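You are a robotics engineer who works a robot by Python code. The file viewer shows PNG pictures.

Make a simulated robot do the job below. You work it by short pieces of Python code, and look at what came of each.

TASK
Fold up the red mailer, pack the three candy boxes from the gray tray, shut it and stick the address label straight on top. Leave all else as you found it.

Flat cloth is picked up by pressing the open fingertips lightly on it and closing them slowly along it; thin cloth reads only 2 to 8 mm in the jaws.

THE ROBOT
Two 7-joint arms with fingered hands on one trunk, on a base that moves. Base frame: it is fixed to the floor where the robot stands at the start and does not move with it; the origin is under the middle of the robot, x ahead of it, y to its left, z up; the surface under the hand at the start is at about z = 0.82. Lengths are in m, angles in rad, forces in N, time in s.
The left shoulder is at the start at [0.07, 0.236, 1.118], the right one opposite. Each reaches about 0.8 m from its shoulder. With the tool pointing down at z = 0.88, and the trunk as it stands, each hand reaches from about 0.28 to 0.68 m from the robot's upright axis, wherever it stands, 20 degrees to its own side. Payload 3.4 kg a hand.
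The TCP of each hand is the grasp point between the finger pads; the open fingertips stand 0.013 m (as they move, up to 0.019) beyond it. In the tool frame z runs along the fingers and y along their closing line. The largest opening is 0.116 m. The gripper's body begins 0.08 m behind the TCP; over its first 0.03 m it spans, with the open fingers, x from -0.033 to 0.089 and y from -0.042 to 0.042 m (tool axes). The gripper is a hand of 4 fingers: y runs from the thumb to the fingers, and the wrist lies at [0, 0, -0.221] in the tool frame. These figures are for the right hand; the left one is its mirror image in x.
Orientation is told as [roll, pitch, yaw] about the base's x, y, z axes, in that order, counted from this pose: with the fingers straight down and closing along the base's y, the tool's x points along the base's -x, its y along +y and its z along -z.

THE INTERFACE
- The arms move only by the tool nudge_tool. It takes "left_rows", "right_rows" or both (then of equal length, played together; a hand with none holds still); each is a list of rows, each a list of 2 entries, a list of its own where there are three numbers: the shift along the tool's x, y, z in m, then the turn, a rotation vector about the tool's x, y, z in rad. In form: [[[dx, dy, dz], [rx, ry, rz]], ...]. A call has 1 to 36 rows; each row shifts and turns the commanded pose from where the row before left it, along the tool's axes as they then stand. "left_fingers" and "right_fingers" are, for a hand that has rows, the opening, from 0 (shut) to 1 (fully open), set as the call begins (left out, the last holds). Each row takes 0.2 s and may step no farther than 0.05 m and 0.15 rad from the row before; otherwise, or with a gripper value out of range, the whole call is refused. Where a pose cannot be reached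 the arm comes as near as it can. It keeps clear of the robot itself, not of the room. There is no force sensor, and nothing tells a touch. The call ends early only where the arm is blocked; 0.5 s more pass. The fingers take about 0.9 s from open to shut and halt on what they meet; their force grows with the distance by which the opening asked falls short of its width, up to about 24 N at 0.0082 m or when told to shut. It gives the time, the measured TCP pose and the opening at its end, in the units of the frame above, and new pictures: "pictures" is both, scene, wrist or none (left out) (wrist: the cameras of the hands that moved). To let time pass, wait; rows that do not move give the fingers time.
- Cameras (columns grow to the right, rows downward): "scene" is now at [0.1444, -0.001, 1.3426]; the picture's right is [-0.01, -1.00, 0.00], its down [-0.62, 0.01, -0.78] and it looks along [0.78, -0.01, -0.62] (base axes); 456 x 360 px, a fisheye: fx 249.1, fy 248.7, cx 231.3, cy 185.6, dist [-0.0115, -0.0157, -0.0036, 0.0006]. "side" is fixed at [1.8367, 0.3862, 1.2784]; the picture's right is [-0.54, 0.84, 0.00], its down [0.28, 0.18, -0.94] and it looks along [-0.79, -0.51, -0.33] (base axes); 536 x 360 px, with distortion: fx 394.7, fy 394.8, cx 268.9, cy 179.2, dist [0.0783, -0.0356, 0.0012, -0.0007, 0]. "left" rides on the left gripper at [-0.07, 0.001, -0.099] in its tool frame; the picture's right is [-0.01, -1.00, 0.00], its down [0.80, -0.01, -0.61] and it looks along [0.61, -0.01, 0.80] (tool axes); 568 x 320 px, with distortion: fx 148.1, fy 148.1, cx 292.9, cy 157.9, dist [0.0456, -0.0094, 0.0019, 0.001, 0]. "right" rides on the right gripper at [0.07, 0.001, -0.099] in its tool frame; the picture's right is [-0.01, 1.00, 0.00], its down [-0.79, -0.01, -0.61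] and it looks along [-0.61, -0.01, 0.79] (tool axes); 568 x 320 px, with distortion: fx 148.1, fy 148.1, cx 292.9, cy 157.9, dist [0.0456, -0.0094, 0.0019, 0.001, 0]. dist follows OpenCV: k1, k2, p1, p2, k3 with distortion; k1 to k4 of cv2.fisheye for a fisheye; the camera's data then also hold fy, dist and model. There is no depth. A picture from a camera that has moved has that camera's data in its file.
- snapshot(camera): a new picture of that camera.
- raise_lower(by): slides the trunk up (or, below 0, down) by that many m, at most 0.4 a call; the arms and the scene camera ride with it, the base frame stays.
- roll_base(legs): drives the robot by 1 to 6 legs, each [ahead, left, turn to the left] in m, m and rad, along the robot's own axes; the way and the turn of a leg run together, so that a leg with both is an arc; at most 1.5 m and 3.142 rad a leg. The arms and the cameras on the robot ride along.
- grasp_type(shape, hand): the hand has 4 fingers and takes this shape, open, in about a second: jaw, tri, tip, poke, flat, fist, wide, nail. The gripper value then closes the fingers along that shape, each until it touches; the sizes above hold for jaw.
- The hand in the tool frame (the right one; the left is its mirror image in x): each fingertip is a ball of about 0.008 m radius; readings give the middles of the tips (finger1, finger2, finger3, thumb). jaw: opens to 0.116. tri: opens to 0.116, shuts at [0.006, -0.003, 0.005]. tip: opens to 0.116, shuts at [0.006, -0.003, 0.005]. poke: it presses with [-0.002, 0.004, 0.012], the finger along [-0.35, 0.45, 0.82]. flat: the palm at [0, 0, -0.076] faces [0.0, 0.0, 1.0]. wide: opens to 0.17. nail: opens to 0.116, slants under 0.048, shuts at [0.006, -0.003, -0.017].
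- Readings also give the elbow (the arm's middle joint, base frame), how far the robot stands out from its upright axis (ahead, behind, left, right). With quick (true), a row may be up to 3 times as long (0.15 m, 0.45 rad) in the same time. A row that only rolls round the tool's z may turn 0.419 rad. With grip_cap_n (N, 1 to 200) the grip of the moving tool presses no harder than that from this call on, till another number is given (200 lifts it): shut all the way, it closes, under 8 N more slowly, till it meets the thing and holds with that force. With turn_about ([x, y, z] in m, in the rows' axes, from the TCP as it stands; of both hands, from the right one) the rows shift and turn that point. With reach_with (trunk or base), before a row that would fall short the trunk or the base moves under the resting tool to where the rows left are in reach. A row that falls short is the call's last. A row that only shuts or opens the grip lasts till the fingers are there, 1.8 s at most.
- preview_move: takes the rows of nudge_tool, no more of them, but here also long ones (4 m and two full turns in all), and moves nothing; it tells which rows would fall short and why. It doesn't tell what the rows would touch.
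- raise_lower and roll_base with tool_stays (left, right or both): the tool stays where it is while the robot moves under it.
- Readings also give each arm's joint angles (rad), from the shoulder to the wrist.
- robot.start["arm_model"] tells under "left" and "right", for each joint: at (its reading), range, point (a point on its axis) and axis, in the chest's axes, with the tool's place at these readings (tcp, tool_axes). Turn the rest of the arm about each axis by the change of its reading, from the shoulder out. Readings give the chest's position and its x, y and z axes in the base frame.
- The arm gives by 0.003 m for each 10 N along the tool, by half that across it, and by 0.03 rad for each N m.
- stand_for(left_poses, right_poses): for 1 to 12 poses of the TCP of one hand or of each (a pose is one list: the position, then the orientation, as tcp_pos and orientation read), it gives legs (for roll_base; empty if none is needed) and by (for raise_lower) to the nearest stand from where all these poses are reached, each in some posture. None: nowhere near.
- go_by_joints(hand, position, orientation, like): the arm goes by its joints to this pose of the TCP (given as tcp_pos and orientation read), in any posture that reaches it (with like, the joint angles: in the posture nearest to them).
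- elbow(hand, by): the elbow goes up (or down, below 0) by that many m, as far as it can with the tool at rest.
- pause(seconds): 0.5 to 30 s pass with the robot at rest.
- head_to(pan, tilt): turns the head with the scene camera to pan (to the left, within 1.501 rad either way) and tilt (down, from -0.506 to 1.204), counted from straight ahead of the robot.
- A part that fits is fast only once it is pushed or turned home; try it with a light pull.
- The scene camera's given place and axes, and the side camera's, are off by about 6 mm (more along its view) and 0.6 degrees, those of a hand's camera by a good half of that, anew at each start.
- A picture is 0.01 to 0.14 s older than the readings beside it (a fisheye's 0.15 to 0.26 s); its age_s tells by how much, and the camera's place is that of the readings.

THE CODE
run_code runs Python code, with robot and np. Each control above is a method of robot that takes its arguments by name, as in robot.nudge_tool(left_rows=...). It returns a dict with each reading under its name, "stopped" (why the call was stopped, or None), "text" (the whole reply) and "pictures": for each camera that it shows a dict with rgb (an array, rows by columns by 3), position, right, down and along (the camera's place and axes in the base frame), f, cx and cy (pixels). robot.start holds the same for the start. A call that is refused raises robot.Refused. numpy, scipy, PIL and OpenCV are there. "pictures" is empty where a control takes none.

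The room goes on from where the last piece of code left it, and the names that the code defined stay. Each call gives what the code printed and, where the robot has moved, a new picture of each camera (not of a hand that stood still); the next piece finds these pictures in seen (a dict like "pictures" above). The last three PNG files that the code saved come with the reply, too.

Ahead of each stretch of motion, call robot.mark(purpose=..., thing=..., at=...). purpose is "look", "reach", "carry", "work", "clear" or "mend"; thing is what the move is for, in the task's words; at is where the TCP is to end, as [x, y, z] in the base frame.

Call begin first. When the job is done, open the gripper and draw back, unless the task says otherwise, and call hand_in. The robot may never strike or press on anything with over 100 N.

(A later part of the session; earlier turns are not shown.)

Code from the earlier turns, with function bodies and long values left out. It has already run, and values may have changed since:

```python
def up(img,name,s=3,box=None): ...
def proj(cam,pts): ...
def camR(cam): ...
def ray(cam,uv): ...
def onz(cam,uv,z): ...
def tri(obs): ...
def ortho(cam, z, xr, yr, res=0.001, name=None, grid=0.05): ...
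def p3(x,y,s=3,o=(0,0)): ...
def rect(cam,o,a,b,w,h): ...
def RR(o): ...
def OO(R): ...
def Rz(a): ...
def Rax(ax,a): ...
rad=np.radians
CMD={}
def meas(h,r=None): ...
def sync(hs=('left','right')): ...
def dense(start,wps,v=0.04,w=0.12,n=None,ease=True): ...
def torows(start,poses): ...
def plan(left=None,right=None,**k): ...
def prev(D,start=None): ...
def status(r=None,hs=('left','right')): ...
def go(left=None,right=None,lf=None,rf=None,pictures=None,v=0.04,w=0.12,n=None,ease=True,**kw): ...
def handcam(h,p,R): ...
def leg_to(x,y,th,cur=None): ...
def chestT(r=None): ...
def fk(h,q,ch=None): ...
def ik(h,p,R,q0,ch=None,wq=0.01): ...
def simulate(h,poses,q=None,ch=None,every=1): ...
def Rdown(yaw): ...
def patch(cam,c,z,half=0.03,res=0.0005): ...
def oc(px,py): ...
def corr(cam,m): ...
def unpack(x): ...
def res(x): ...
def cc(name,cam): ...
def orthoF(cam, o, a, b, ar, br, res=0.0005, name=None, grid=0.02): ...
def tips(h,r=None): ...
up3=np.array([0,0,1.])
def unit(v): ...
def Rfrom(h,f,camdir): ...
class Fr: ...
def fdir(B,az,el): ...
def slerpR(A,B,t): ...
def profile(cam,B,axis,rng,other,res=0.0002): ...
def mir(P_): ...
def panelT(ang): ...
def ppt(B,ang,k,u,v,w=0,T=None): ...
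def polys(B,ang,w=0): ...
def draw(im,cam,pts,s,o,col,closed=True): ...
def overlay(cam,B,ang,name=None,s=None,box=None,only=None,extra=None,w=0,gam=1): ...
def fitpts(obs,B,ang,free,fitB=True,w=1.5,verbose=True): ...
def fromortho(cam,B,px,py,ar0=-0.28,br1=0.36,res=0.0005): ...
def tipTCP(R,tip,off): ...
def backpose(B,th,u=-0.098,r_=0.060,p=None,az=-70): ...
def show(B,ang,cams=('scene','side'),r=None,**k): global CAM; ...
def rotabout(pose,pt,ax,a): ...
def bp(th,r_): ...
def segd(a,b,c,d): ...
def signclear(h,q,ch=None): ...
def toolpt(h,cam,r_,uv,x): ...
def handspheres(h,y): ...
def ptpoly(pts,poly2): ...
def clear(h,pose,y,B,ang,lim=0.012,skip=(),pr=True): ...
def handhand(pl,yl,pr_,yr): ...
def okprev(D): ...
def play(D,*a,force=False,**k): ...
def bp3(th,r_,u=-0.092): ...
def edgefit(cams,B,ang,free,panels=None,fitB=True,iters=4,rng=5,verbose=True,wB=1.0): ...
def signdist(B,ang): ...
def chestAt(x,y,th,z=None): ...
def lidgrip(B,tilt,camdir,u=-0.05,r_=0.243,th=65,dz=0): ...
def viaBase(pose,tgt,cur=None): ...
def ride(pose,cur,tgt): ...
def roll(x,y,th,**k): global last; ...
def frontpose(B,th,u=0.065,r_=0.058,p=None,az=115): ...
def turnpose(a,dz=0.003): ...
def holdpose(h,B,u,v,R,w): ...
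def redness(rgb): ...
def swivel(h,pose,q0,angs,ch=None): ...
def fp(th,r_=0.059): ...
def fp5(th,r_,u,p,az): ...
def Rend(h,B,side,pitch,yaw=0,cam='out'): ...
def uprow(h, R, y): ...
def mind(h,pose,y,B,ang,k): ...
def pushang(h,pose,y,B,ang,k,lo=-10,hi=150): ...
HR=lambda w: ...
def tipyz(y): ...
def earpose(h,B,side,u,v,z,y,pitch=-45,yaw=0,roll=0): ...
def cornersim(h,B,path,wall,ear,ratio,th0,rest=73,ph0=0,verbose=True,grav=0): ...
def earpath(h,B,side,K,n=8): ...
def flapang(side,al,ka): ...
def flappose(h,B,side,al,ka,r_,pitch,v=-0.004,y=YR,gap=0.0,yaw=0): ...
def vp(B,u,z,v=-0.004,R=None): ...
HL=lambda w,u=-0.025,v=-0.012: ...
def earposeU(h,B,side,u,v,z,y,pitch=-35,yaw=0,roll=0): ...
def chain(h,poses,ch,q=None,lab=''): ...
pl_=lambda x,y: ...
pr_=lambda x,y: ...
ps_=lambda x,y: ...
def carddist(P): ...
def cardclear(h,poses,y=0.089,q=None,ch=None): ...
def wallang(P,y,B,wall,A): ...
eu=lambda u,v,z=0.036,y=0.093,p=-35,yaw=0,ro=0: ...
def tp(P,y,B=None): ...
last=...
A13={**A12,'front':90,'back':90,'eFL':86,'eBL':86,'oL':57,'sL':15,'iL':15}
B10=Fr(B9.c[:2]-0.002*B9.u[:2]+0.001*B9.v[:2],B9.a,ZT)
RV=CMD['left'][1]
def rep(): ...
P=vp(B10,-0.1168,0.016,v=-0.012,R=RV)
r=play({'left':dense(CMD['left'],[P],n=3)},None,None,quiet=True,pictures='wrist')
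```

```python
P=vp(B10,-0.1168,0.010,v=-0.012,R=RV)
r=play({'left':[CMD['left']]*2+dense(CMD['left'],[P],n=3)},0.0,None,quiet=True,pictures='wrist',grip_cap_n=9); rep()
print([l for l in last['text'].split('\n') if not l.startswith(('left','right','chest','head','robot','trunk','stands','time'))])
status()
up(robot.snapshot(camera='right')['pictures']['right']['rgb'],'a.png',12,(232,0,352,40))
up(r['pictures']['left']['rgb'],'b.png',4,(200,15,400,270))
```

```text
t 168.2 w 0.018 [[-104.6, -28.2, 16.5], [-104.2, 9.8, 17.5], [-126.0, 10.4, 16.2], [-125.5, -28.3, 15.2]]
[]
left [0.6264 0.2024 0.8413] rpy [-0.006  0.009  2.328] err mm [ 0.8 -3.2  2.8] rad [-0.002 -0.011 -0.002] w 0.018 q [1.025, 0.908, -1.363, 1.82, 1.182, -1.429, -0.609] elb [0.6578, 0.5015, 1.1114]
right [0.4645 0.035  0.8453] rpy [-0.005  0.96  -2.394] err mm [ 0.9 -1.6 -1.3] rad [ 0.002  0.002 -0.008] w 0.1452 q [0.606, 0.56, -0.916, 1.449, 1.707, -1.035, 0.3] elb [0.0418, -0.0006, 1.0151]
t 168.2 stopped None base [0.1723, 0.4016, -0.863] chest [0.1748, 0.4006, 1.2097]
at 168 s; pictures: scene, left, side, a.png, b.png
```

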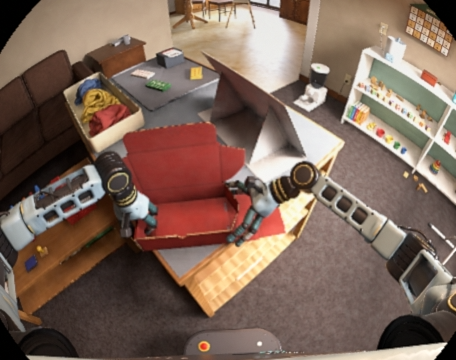

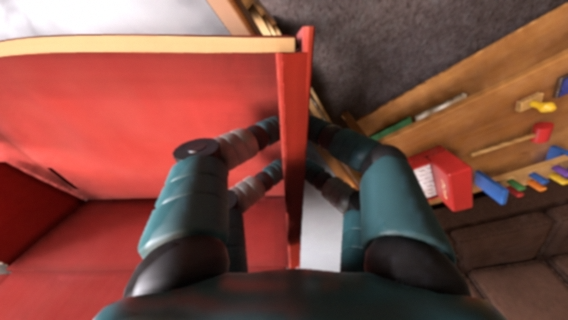

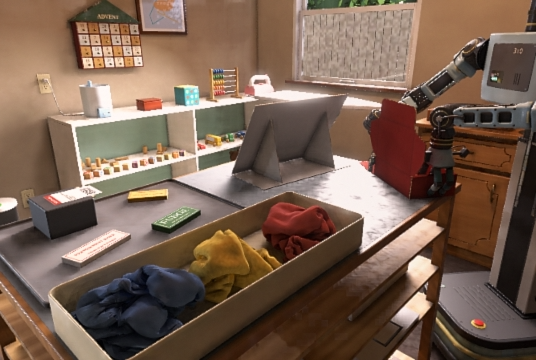

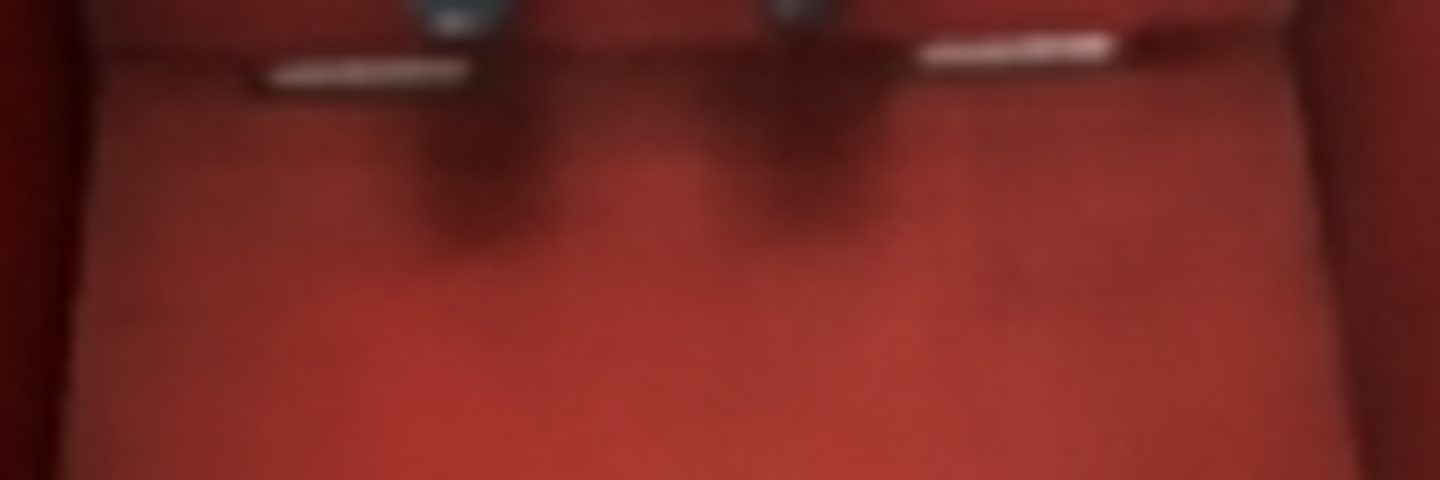

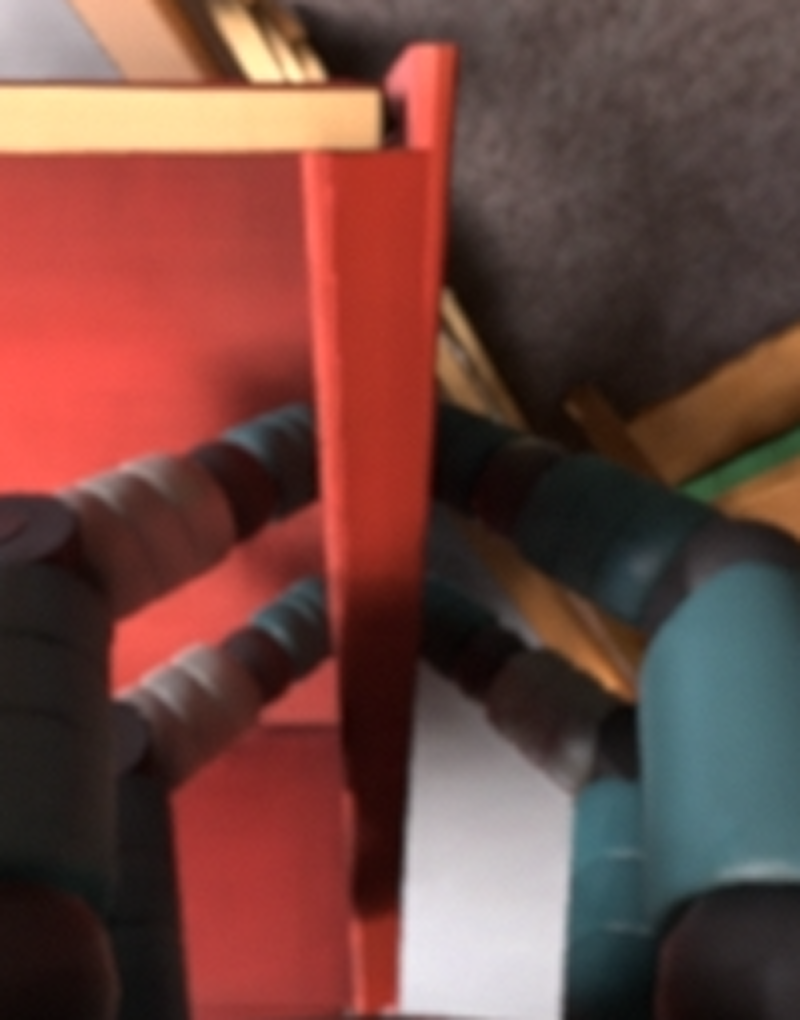

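```python
A14={**A13,'eFL':90,'eBL':90,'oL':90,'sL':90,'iL':90,'eFR':73,'eBR':70}
RH=Rfrom('right',-up3,-B10.v)
HR=lambda w,u=0.037,v=-0.004:(B10.p(u,v,w+0.013),RH)
p0,R0=CMD['right']
P1=(p0+B10.d(0.042,-0.003,0.010),R0)
W2=[(B10.p(0.165,-0.025,0.075),slerpR(R0,RH,0.25)),(B10.p(0.11,-0.022,0.115),slerpR(R0,RH,0.7)),(B10.p(0.045,-0.008,0.10),RH),HR(0.02),HR(0.002),HR(-0.009)]
D1=dense(CMD['right'],[P1],v=0.02); D2=dense(P1,W2,v=0.04,w=0.13)
for P in D1: clear('right',P,0.09,B10,A14,lim=0.01)
for i,P in enumerate(D2):
    y=0.085 if i<2 else 0.06
    clear('right',P,y,B10,A14,lim=0.012); print('     ',handhand(CMD['left'],0.01,P,y))
print(cardclear('right',D1+D2,0.07)); print(okprev({'right':D1+D2}))
def palmpose(h,B,side,u,v,zlow,psi):
    R=Rax(B.u,rad(psi))@Rfrom(h,-up3,-B.v)
    return (B.p(side*u,v,zlow+0.019*np.sin(rad(psi)))-R[:,2]*0.002,R)
for z,psi in ((0.016,18),(0.018,36),(0.014,36)):
    P=palmpose('left',B10,-1,0.1168,0.022,z,psi); print(z,psi,(B10.inv(P[0]+P[1]@np.array([-0.033,0,-0.076]))*1000).round(1)); clear('left',P,0.012,B10,A14,lim=0.012); print(handhand(P,0.01,HR(0),0.06))
```

```text
right back: distc+ 8, tipc+ 8 | eBR: distc+ 8, tipc+ 8 | table: tipb+ 10
   right 
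   right 
   right 
   right 
      (0.219, 'distb+', 'tipc+')
   right dR: tipc+ 4, distc+ 6
      (0.211, 'proxb+', 'tipc+')
   right eBR: tipc+ 11
      (0.196, 'proxb+', 'tipc+')
   right 
      (0.19, 'proxb+', 'tipc+')
   right eBR: tipb+ 11
      (0.182, 'proxb+', 'tipc+')
   right 
      (0.173, 'proxb+', 'tipc+')
   right 
      (0.163, 'proxb+', 'tipc+')
   right 
      (0.15, 'palm', 'tipc+')
   right 
      (0.136, 'palm', 'tipc+')
   right 
      (0.123, 'palm', 'tipc+')
   right 
      (0.11, 'palm', 'tipc+')
   right 
      (0.094, 'palm', 'tipc+')
   right 
      (0.076, 'palm', 'tipc+')
   right 
      (0.06, 'palm', 'tipc+')
   right 
      (0.05, 'proxb+', 'tipb+')
   right 
      (0.037, 'proxb+', 'tipb+')
   right floor: tipc+ 10, tipc- 10, tipb+ 10, tipb- 10
      (0.035, 'distc+', 'distc+')
   right floor: tipc+ -9, tipc- -9, tipb+ -9, tipb- -9 | table: tipc+ -6, tipc- -6, tipb+ -6, tipb- -6
      (0.034, 'distb+', 'distb+')
[101, 101, 103, 103, 101, 94, 87, 78, 69, 61, 60, 67, 81, 98, 117, 135, 150, 165, 176, 176, 176, 174]
True
0.016 18 [-116.8  -33.5   85.9]
   left floor: tipc+ 7, tipc- 10 | eBL: tipb+ 1, tipc+ 1, tipc- 4, tipb- 4 | eFL: tipc+ 4, tipc- 6, distc+ 6, distc- 9 | oL: tipc- 0, tipb- 0, distc- 4, distb- 4 | iL: tipb+ -2, tipc+ -2, distc+ 2, distb+ 2 | table: tipc+ 10, tipc- 10
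(0.035, 'proxc+', 'distc+')
0.018 36 [-116.8  -50.5   72.9]
   left floor: tipc+ 9, tipc- 12 | front: cam 8 | eBL: tipb+ 1, tipc+ 1, tipc- 4, tipb- 4 | eFL: tipc+ 6, distc+ 7, tipc- 8, cam 9 | oL: tipb- 0, tipc- 0, distc- 4, distb- 4 | sL: palm 10, cam 11 | iL: tipc+ -2, tipb+ -2, distc+ 2, distb+ 2
(0.034, 'proxc+', 'distc+')
0.014 36 [-116.8  -50.5   68.9]
   left floor: tipc+ 5, tipc- 8, distc+ 10 | front: cam 8 | eBL: tipb+ 1, tipc+ 1, tipc- 4, tipb- 4 | eFL: tipc+ 6, distc+ 7, tipc- 8, cam 8 | oL: tipb- 0, tipc- 0, distc- 4, distb- 4 | sL: palm 6, cam 11 | iL: tipc+ -2, tipb+ -2, distc+ 2, distb+ 2 | table: tipc+ 8, tipc- 8
(0.034, 'proxc+', 'distc+')
at 168 s; pictures: scene, side
```

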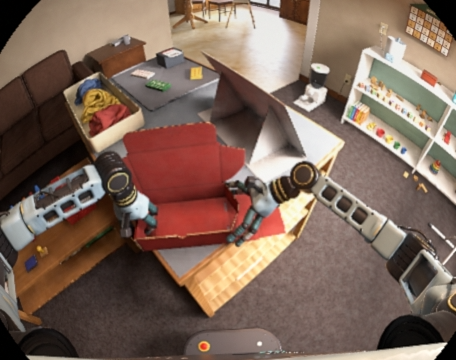

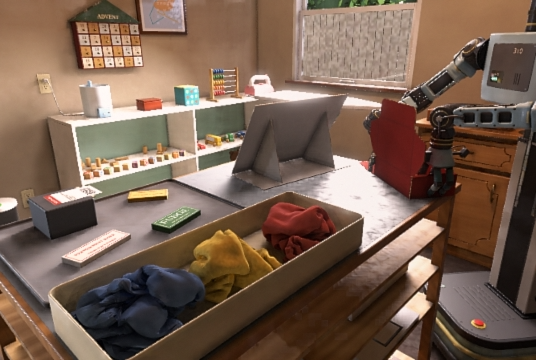

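```python
import inspect
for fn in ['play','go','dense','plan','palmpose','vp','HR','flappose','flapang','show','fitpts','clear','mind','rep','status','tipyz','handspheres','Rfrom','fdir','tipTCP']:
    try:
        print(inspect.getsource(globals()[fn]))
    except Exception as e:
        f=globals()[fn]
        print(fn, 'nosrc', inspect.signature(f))
print(type(D1), type(D2))
status()
```

```text
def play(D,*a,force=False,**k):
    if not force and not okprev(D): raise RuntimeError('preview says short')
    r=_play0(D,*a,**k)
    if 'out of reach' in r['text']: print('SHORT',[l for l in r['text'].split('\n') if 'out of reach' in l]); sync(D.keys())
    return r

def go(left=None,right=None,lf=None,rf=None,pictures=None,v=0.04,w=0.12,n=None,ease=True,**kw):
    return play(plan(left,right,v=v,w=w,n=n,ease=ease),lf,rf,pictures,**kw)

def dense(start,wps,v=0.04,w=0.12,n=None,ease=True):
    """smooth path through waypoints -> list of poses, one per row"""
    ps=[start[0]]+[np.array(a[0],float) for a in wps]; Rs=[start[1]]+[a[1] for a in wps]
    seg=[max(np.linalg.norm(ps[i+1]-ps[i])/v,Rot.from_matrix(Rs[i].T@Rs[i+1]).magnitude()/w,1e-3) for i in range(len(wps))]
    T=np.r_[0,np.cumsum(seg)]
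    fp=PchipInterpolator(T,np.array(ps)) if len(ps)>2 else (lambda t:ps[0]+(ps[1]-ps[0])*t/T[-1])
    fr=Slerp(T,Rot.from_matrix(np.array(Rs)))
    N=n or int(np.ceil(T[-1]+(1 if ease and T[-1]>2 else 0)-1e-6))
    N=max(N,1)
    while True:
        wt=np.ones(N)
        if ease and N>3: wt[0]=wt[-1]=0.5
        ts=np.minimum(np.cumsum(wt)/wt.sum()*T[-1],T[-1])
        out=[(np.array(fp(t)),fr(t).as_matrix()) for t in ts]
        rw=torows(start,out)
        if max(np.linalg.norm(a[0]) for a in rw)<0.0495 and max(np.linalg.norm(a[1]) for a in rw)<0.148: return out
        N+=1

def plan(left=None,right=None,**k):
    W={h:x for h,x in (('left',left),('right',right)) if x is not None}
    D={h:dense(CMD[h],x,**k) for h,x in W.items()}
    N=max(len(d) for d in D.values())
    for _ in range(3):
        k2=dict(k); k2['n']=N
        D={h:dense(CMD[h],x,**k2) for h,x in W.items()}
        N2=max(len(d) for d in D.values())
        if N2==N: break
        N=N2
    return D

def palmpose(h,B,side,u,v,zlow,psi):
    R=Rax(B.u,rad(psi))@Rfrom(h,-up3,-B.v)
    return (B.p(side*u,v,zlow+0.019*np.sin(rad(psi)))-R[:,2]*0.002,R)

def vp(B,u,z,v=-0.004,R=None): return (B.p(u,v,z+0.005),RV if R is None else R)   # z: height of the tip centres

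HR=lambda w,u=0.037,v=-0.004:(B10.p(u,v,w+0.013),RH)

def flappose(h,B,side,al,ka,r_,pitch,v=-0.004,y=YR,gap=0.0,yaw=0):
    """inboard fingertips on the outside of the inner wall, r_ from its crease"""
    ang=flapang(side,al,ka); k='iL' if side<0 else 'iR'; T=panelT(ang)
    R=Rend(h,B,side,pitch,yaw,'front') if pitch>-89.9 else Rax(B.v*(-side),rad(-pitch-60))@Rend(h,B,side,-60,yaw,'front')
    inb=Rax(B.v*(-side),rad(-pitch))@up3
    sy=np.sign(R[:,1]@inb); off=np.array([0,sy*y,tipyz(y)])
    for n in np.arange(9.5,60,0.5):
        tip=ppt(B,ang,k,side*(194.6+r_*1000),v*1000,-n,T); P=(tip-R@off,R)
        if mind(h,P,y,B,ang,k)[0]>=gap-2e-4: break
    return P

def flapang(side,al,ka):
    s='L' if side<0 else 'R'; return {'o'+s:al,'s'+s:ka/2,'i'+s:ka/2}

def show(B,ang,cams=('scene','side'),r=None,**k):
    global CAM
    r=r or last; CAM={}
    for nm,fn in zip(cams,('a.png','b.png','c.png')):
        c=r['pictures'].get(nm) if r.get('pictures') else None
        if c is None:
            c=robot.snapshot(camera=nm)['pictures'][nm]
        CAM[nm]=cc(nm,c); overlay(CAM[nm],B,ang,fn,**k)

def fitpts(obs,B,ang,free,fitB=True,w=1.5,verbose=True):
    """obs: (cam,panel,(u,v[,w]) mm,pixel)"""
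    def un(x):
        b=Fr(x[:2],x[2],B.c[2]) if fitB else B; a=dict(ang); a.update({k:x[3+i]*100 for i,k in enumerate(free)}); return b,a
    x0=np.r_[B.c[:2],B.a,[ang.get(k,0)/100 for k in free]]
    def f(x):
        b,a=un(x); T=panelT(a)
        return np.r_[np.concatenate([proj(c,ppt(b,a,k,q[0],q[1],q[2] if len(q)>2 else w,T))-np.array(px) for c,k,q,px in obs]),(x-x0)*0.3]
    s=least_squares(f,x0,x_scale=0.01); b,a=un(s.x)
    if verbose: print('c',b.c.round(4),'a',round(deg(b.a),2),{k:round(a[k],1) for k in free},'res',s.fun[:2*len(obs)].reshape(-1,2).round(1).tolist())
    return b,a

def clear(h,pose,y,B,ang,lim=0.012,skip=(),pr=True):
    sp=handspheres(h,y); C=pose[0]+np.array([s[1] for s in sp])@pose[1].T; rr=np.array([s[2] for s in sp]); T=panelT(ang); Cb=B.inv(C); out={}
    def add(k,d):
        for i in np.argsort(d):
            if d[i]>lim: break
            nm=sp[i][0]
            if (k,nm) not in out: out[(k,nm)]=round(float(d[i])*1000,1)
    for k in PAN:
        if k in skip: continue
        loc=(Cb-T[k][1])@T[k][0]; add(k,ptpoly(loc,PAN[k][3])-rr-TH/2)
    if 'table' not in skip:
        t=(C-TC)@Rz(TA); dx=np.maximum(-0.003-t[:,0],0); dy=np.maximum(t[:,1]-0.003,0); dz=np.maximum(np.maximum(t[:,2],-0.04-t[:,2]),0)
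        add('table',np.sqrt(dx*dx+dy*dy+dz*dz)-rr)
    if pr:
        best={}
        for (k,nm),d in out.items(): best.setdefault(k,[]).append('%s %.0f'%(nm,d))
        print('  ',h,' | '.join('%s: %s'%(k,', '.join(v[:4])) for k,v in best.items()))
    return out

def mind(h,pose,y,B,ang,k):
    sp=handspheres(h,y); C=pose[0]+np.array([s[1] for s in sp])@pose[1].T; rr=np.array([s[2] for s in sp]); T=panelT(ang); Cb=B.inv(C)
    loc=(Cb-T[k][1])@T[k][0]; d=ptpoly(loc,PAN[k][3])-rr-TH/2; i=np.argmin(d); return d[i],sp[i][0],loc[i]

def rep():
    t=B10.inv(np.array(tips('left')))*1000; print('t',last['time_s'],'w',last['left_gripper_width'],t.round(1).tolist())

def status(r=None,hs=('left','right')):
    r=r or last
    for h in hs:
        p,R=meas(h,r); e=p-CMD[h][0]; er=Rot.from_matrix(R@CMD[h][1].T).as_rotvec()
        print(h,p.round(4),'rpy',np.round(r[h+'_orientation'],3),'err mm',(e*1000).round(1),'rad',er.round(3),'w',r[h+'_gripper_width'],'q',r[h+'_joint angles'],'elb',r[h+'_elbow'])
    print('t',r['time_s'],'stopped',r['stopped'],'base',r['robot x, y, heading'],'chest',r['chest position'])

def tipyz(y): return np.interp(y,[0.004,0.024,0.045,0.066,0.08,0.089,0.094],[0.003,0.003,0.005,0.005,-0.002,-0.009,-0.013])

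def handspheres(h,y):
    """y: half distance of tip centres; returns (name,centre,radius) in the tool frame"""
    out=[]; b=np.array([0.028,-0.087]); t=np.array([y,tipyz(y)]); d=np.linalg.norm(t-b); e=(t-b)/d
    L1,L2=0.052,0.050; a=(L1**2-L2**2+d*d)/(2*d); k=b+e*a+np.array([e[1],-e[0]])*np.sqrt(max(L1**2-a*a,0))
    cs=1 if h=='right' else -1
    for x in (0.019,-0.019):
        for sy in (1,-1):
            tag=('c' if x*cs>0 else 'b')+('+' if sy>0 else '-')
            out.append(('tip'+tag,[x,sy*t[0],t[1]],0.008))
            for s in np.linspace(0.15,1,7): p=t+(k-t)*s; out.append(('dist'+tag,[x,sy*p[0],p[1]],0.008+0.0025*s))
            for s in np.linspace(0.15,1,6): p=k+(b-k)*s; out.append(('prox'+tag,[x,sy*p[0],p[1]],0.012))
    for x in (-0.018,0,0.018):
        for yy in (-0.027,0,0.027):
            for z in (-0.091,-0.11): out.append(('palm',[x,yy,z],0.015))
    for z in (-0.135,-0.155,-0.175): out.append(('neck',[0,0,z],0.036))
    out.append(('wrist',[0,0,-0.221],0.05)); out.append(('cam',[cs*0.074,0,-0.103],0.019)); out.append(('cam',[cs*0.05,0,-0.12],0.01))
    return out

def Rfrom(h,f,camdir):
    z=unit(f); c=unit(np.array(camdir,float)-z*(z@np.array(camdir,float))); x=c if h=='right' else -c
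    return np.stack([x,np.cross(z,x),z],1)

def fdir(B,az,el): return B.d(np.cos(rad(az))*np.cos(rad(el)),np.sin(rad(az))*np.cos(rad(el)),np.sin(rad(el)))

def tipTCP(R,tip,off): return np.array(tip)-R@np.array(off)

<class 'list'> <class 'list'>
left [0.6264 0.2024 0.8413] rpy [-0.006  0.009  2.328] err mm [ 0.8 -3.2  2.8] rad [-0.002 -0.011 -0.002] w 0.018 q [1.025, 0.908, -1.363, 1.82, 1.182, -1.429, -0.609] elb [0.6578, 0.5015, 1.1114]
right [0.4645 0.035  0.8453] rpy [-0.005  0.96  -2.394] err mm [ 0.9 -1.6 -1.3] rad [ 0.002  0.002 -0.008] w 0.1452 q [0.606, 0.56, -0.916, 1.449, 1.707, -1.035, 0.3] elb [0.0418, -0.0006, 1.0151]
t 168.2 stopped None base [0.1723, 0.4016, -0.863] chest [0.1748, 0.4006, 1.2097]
at 168 s; pictures: none, as the robot has not moved
```

```python
S={}
for nm in ('scene','side','left','right'):
    S[nm]=robot.snapshot(camera=nm)['pictures'][nm]
from PIL import Image
def big(nm,fn,s=2.5,box=None):
    im=Image.fromarray(S[nm]['rgb'])
    if box: im=im.crop(box)
    im.resize((int(im.width*s),int(im.height*s)),Image.LANCZOS).save(fn)
big('scene','a.png',2.5); big('side','b.png',2.2); big('right','c.png',2.2)
print(len(D1),len(D2))
print([ (B10.inv(p[0])*1000).round(0).tolist() for p in D1])
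print([ (B10.inv(p[0])*1000).round(0).tolist() for p in D2])
```

```text
4 18
[[124.0, -1.0, 25.0], [138.0, -2.0, 28.0], [152.0, -3.0, 31.0], [159.0, -4.0, 33.0]]
[[161.0, -8.0, 40.0], [165.0, -15.0, 53.0], [166.0, -21.0, 64.0], [165.0, -25.0, 74.0], [162.0, -27.0, 82.0], [156.0, -28.0, 91.0], [148.0, -27.0, 99.0], [138.0, -26.0, 106.0], [128.0, -25.0, 111.0], [117.0, -23.0, 114.0], [105.0, -21.0, 115.0], [89.0, -19.0, 114.0], [71.0, -15.0, 111.0], [55.0, -11.0, 106.0], [45.0, -8.0, 100.0], [39.0, -5.0, 66.0], [37.0, -4.0, 23.0], [37.0, -4.0, 4.0]]
at 168 s; pictures: a.png, b.png, c.png
```

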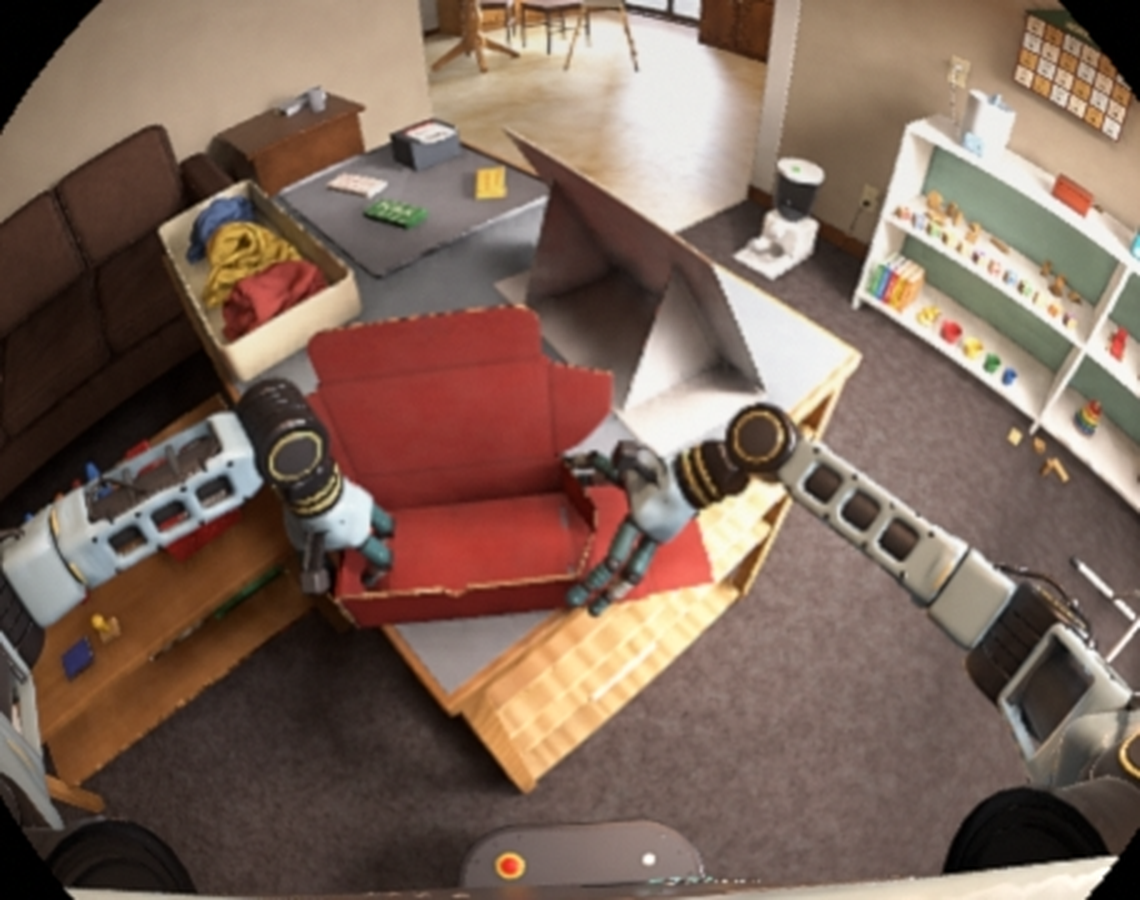

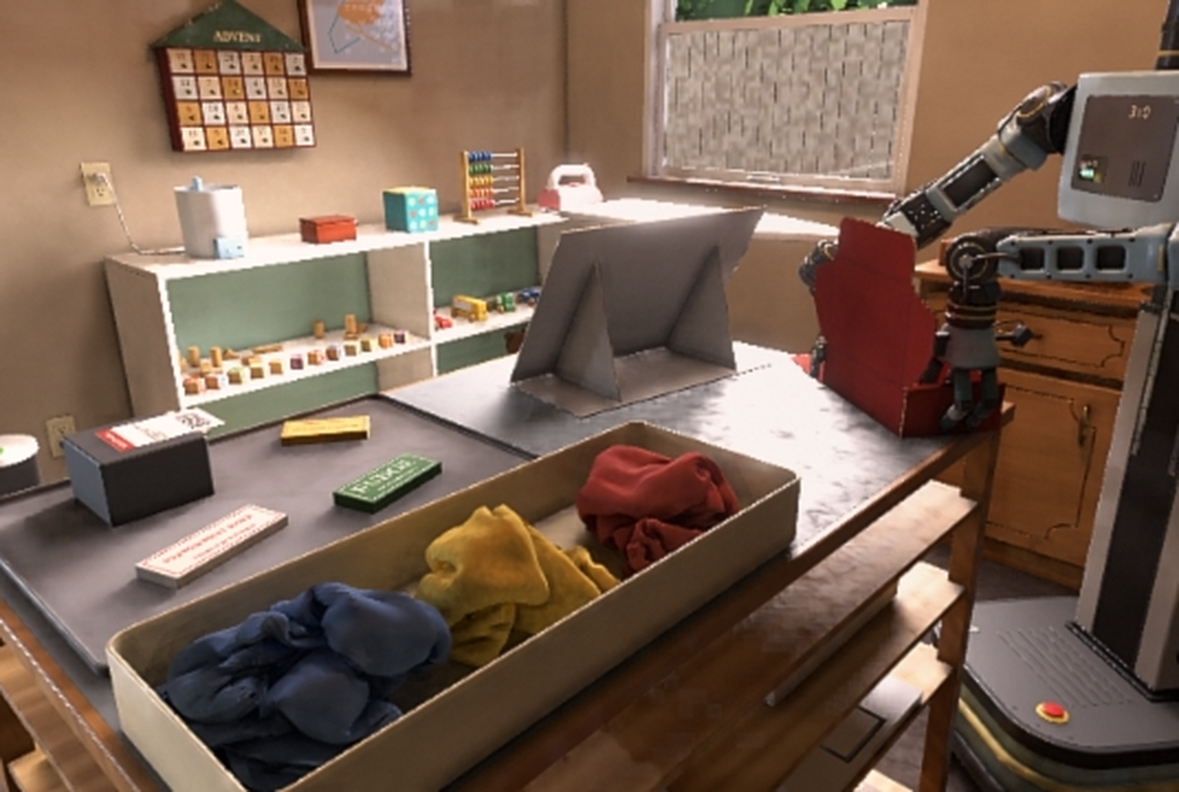

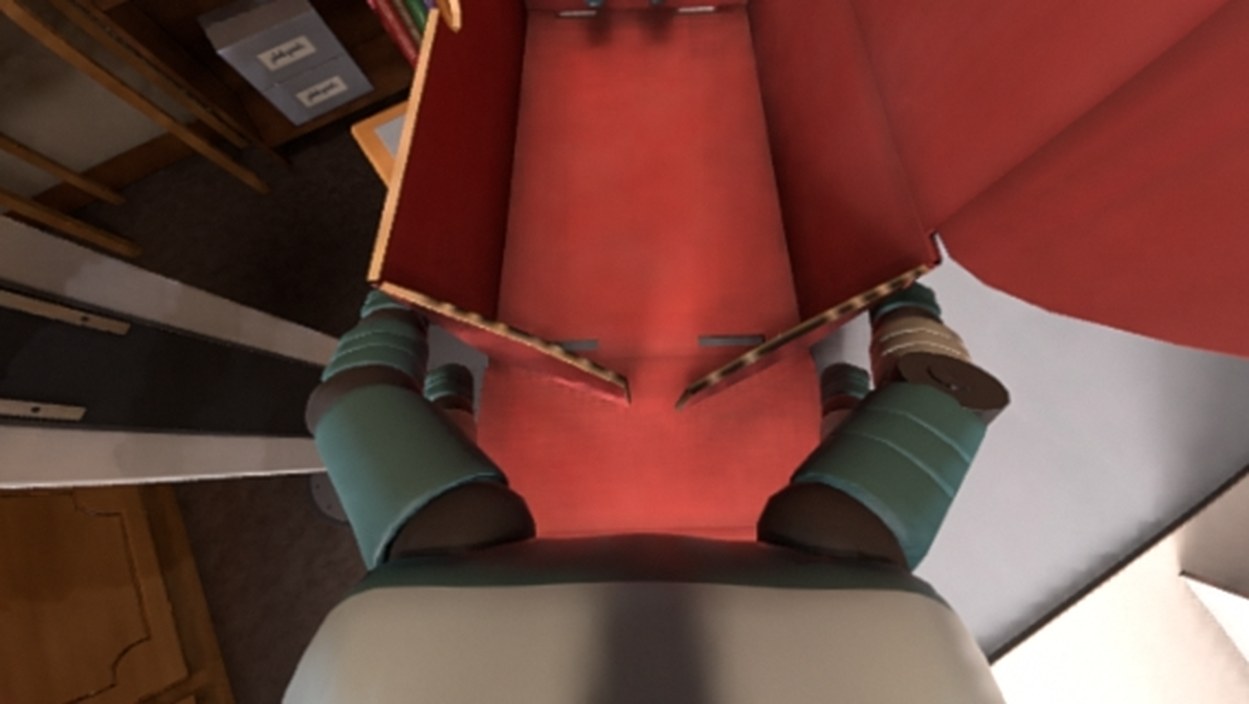

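```python
print(np.round(B10.inv(B10.c+RH[:,0]),2),np.round(B10.inv(B10.c+RH[:,1]),2))
robot.mark(purpose='clear',thing='red mailer',at=D1[-1][0].round(3).tolist())
r=play({'right':D1},None,0.95,None,grip_cap_n=200)
status()
robot.mark(purpose='reach',thing='red mailer',at=D2[-1][0].round(3).tolist())
Dx=D2[:-2]+[HR(0.02),HR(0.002),HR(-0.004),HR(-0.007)]
r=play({'right':Dx},None,(0.12-0.016)/0.17,'both')
status(); rep()
print(r['text'][:600])
```

```text
[-0. -1.  0.] [-1. -0.  0.]
right [0.4317 0.008  0.8559] rpy [-0.005  0.96  -2.393] err mm [ 0.7 -1.9 -0.7] rad [ 0.002  0.002 -0.007] w 0.1603 q [0.578, 0.66, -0.857, 1.492, 1.77, -1.091, 0.253] elb [0.0147, -0.0103, 1.0204]
t 170.3 stopped None base [0.1723, 0.4016, -0.863] chest [0.175, 0.4006, 1.2098]
left [0.6264 0.2025 0.8409] rpy [-0.005  0.009  2.328] err mm [ 0.8 -3.1  2.4] rad [-0.003 -0.01  -0.002] w 0.0177 q [1.025, 0.908, -1.365, 1.82, 1.182, -1.428, -0.611] elb [0.6578, 0.5015, 1.1114]
right [0.4317 0.008  0.8559] rpy [-0.005  0.96  -2.393] err mm [ 0.7 -1.9 -0.7] rad [ 0.002  0.002 -0.007] w 0.1603 q [0.578, 0.66, -0.857, 1.492, 1.77, -1.091, 0.253] elb [0.0147, -0.0103, 1.0204]
t 170.3 stopped None base [0.1723, 0.4016, -0.863] chest [0.175, 0.4006, 1.2098]
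right [0.5205 0.0933 0.8341] rpy [ 0.    -0.003 -0.817] err mm [ 0.9 -0.6  4.6] rad [-0.002 -0.002 -0.005] w 0.1031 q [1.126, -0.017, -1.482, 1.152, 1.122, -1.473, -0.45] elb [0.2261, 0.0305, 1.0949]
t 174.6 stopped None base [0.1723, 0.4016, -0.863] chest [0.1753, 0.4014, 1.2126]
left [0.6278 0.2027 0.8402] rpy [-0.005  0.011  2.328] err mm [ 2.2 -2.9  1.7] rad [-0.005 -0.011 -0.002] w 0.0177 q [1.021, 0.902, -1.367, 1.813, 1.176, -1.421, -0.613] elb [0.6569, 0.503, 1.1145]
right [0.5205 0.0933 0.8341] rpy [ 0.    -0.003 -0.817] err mm [ 0.9 -0.6  4.6] rad [-0.002 -0.002 -0.005] w 0.1031 q [1.126, -0.017, -1.482, 1.152, 1.122, -1.473, -0.45] elb [0.2261, 0.0305, 1.0949]
t 174.6 stopped None base [0.1723, 0.4016, -0.863] chest [0.1753, 0.4014, 1.2126]
t 174.6 w 0.0177 [[-104.7, -27.4, 15.0], [-105.4, 10.6, 16.5], [-126.6, 10.0, 15.3], [-126.7, -27.6, 14.0]]
time_s: 174.6
left_tcp_pos: [0.6278, 0.2027, 0.8402]
left_orientation: [-0.005, 0.011, 2.328]
left_gripper_width: 0.0177
left_shape: wide
left_fingertips: [[-0.019, 0.0117, 0.0014], [0.019, 0.0109, 0.0004], [0.0184, -0.0102, 0.0017], [-0.0192, -0.0103, 0.0025]]
left_joint angles: [1.021, 0.902, -1.367, 1.813, 1.176, -1.421, -0.613]
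left_elbow: [0.6569, 0.503, 1.1145]
right_tcp_pos: [0.5205, 0.0933, 0.8341]
right_orientation: [0.0, -0.003, -0.817]
right_gripper_width: 0.1031
right_shape: wide
right_fingertips: [[0.0192, 0.0606, 0.0045], [-0.0196, 0.0605, 0.0052], [-0.0191, -0.0613, 0.0034], [0.
at 175 s; pictures: scene, right, side
```

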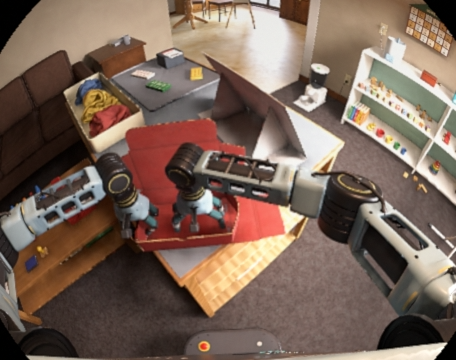

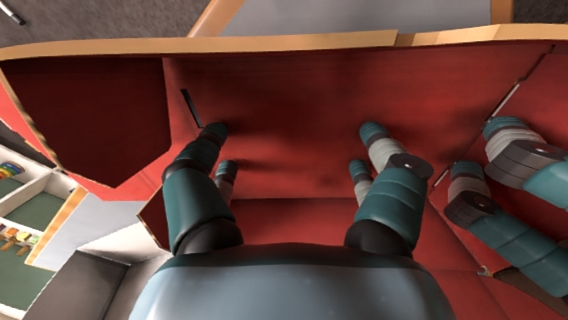

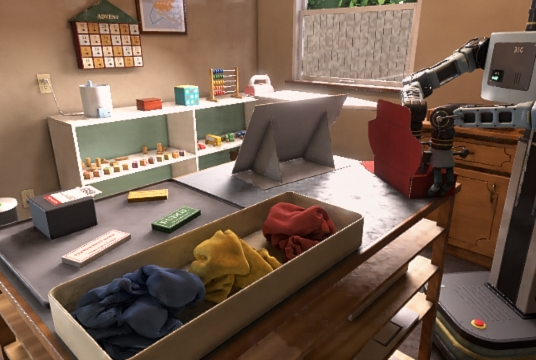

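```python
S['right']=robot.snapshot(camera='right')['pictures']['right']; S['left']=robot.snapshot(camera='left')['pictures']['left']
big('right','a.png',5,(380,20,568,320)); big('left','b.png',2.2)
for z in (0.018,0.014,0.004):
    P=palmpose('left',B10,-1,0.1168,0.022,z,36)
    print(z,(B10.inv(P[0])*1000).round(1)); clear('left',P,0.011,B10,A14)
print(B10.inv(CMD['left'][0])*1000)
print(A14)
```

```text
0.018 [-116.8   20.8   30.8]
   left floor: tipc+ 9, tipc- 11 | front: cam 8 | eBL: tipb+ 0, tipc+ 0, tipc- 3, tipb- 3 | eFL: tipc+ 5, distc+ 6, tipc- 7, distc- 8 | oL: tipc- -1, tipb- -1, distb- 3, distc- 3 | sL: palm 10, cam 11 | iL: tipc+ -3, tipb+ -3, distc+ 1, distb+ 1
0.014 [-116.8   20.8   26.8]
   left floor: tipc+ 5, tipc- 8, distc+ 10 | front: cam 8 | eBL: tipb+ 0, tipc+ 0, tipc- 3, tipb- 3 | eFL: tipc+ 5, distc+ 6, tipc- 7, cam 8 | oL: tipc- -1, tipb- -1, distb- 3, distc- 3 | sL: palm 6, cam 11 | iL: tipc+ -3, tipb+ -3, distc+ 1, distb+ 1 | table: tipc+ 8, tipc- 8
0.004 [-116.8   20.8   16.8]
   left floor: tipc+ -5, distc+ -0, tipc- 0, distc- 6 | front: cam 8, palm 11 | eBL: tipb+ 0, tipc+ 0, tipc- 3, tipb- 3 | eFL: palm 1, tipc+ 5, distc+ 6, tipc- 7 | oL: palm -3, tipc- -1, tipb- -1, distb- 3 | sL: palm -4, proxc+ 11 | iL: tipc+ -3, tipb+ -3, palm -3, distc+ 1 | table: tipc+ -2, tipc- -2, distc- 3, distc+ 3
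[-116.8  -12.    15. ]
{'front': 90, 'back': 90, 'eFL': 90, 'eBL': 90, 'oL': 90, 'sL': 90, 'iL': 90, 'eFR': 73, 'eBR': 70}
at 175 s; pictures: a.png, b.png
```

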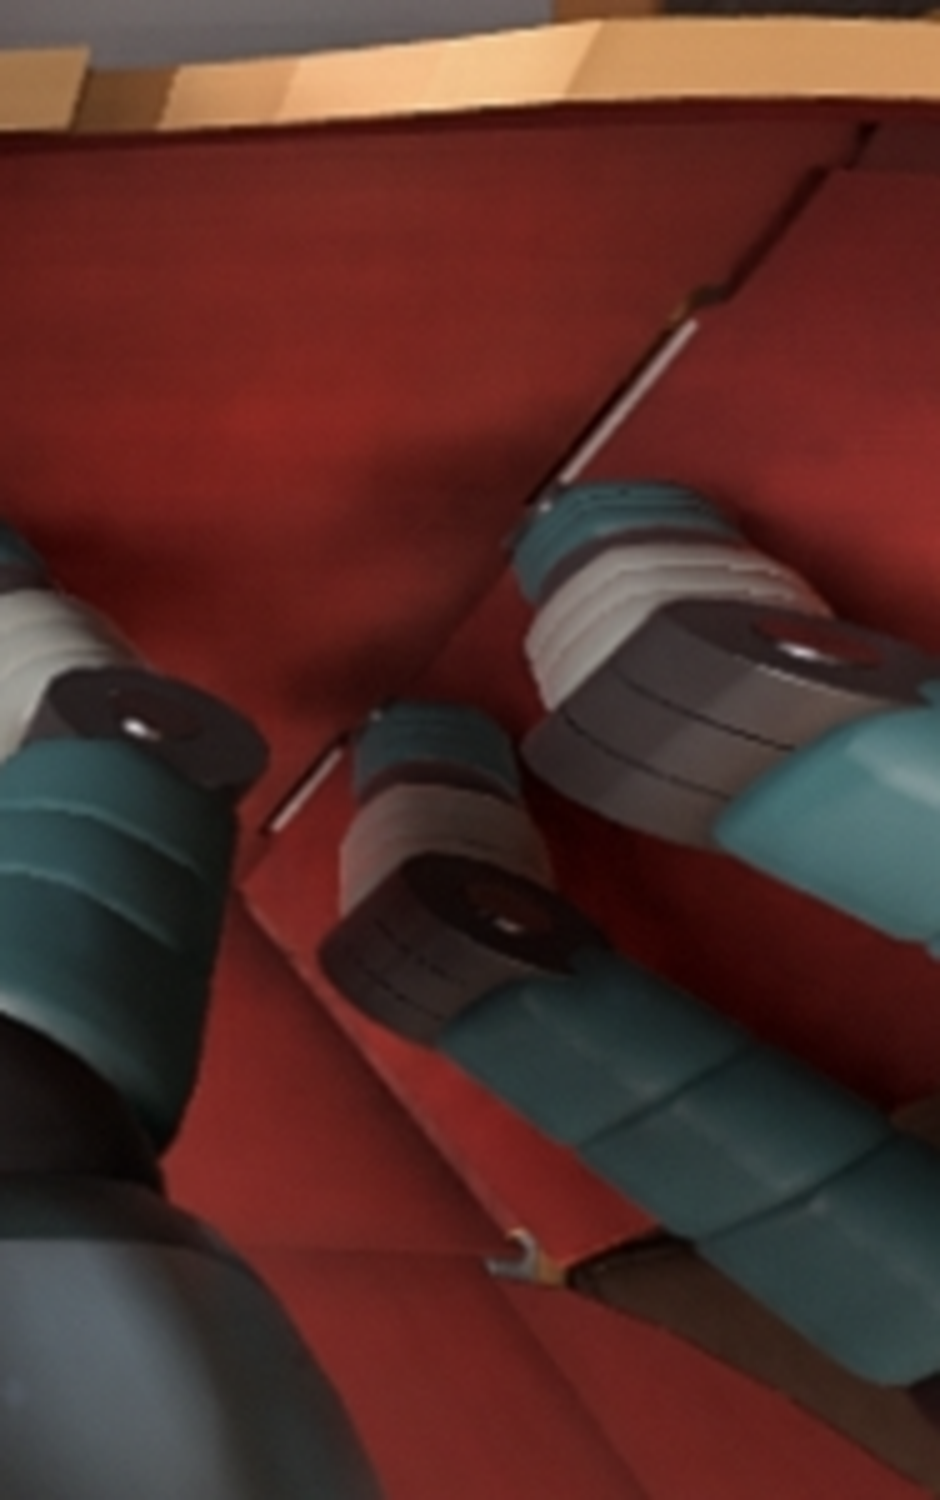

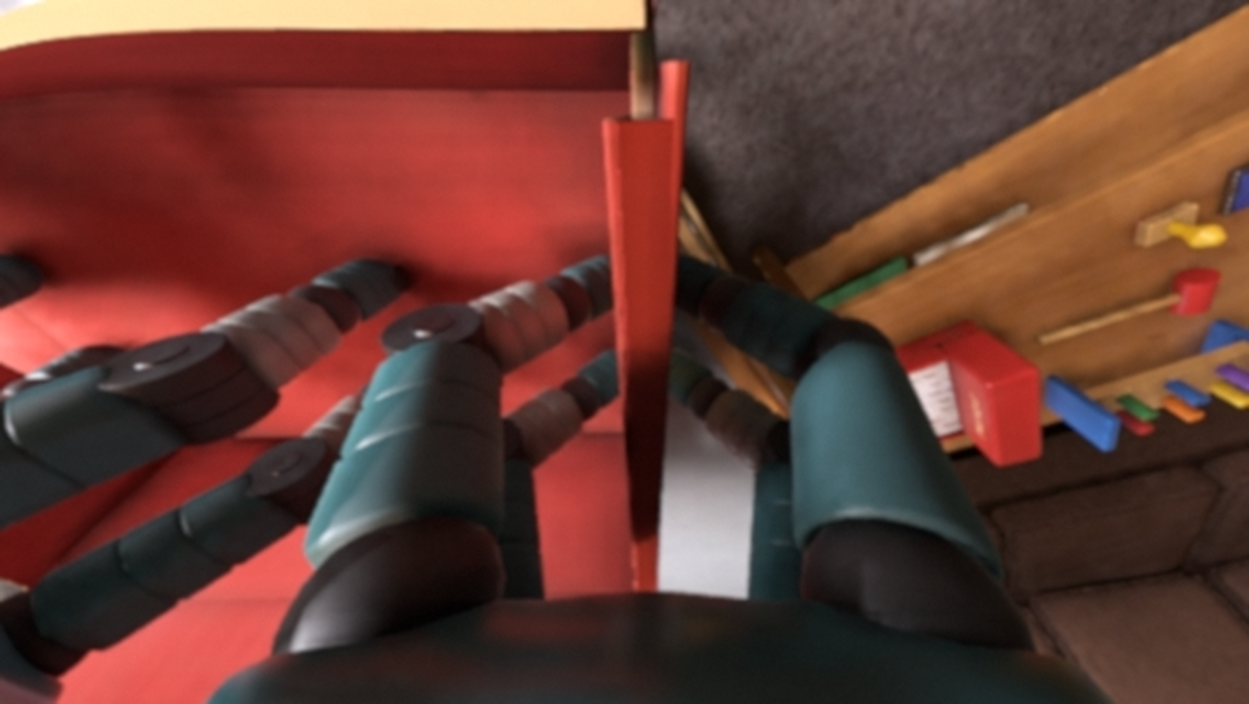

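```python
PP=lambda z,psi=36,v=0.022,u=0.1168: palmpose('left',B10,-1,u,v,z,psi)
D=plan(left=[PP(0.019,36)],v=0.012,w=0.11)
print(len(D['left']))
for p in D['left'][::2]: clear('left',p,0.011,B10,A14,skip=('iL','oL','eBL','eFL'))
robot.mark(purpose='work',thing='red mailer left wall tabs',at=PP(0.004)[0].round(3).tolist())
r=play(D,0.0,None,'both',grip_cap_n=6)
rep()
S['right']=robot.snapshot(camera='right')['pictures']['right']; S['left']=robot.snapshot(camera='left')['pictures']['left']
big('right','a.png',5,(380,20,568,320)); big('left','b.png',2.2)
```

```text
7
   left floor: tipc+ 4, tipb+ 6, tipc- 7, tipb- 9 | table: tipc+ 7, tipc- 8, tipb- 9, tipb+ 9
   left floor: tipc+ 6, tipc- 8, distc+ 12 | table: tipc+ 9, tipc- 9
   left floor: tipc+ 8, tipc- 10 | table: tipc+ 11, tipc- 11
   left floor: tipc+ 10 | front: cam 8 | sL: cam 11, palm 11
left [0.6484 0.1809 0.8532] rpy [-0.004  0.636  2.327] err mm [ 0.2 -0.9 -2.1] rad [-0.003 -0.008 -0.001] w 0.0138 q [0.862, 1.063, -1.431, 2.136, 0.377, -1.161, -0.199] elb [0.6495, 0.5564, 1.1086]
t 176.6 stopped None base [0.1723, 0.4016, -0.863] chest [0.1757, 0.4015, 1.2124]
t 176.6 w 0.0138 [[-104.4, 7.9, 15.9], [-103.4, 38.2, 38.2], [-125.9, 38.5, 39.2], [-126.2, 8.6, 16.3]]
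at 177 s; pictures: scene, left, side, a.png, b.png
```

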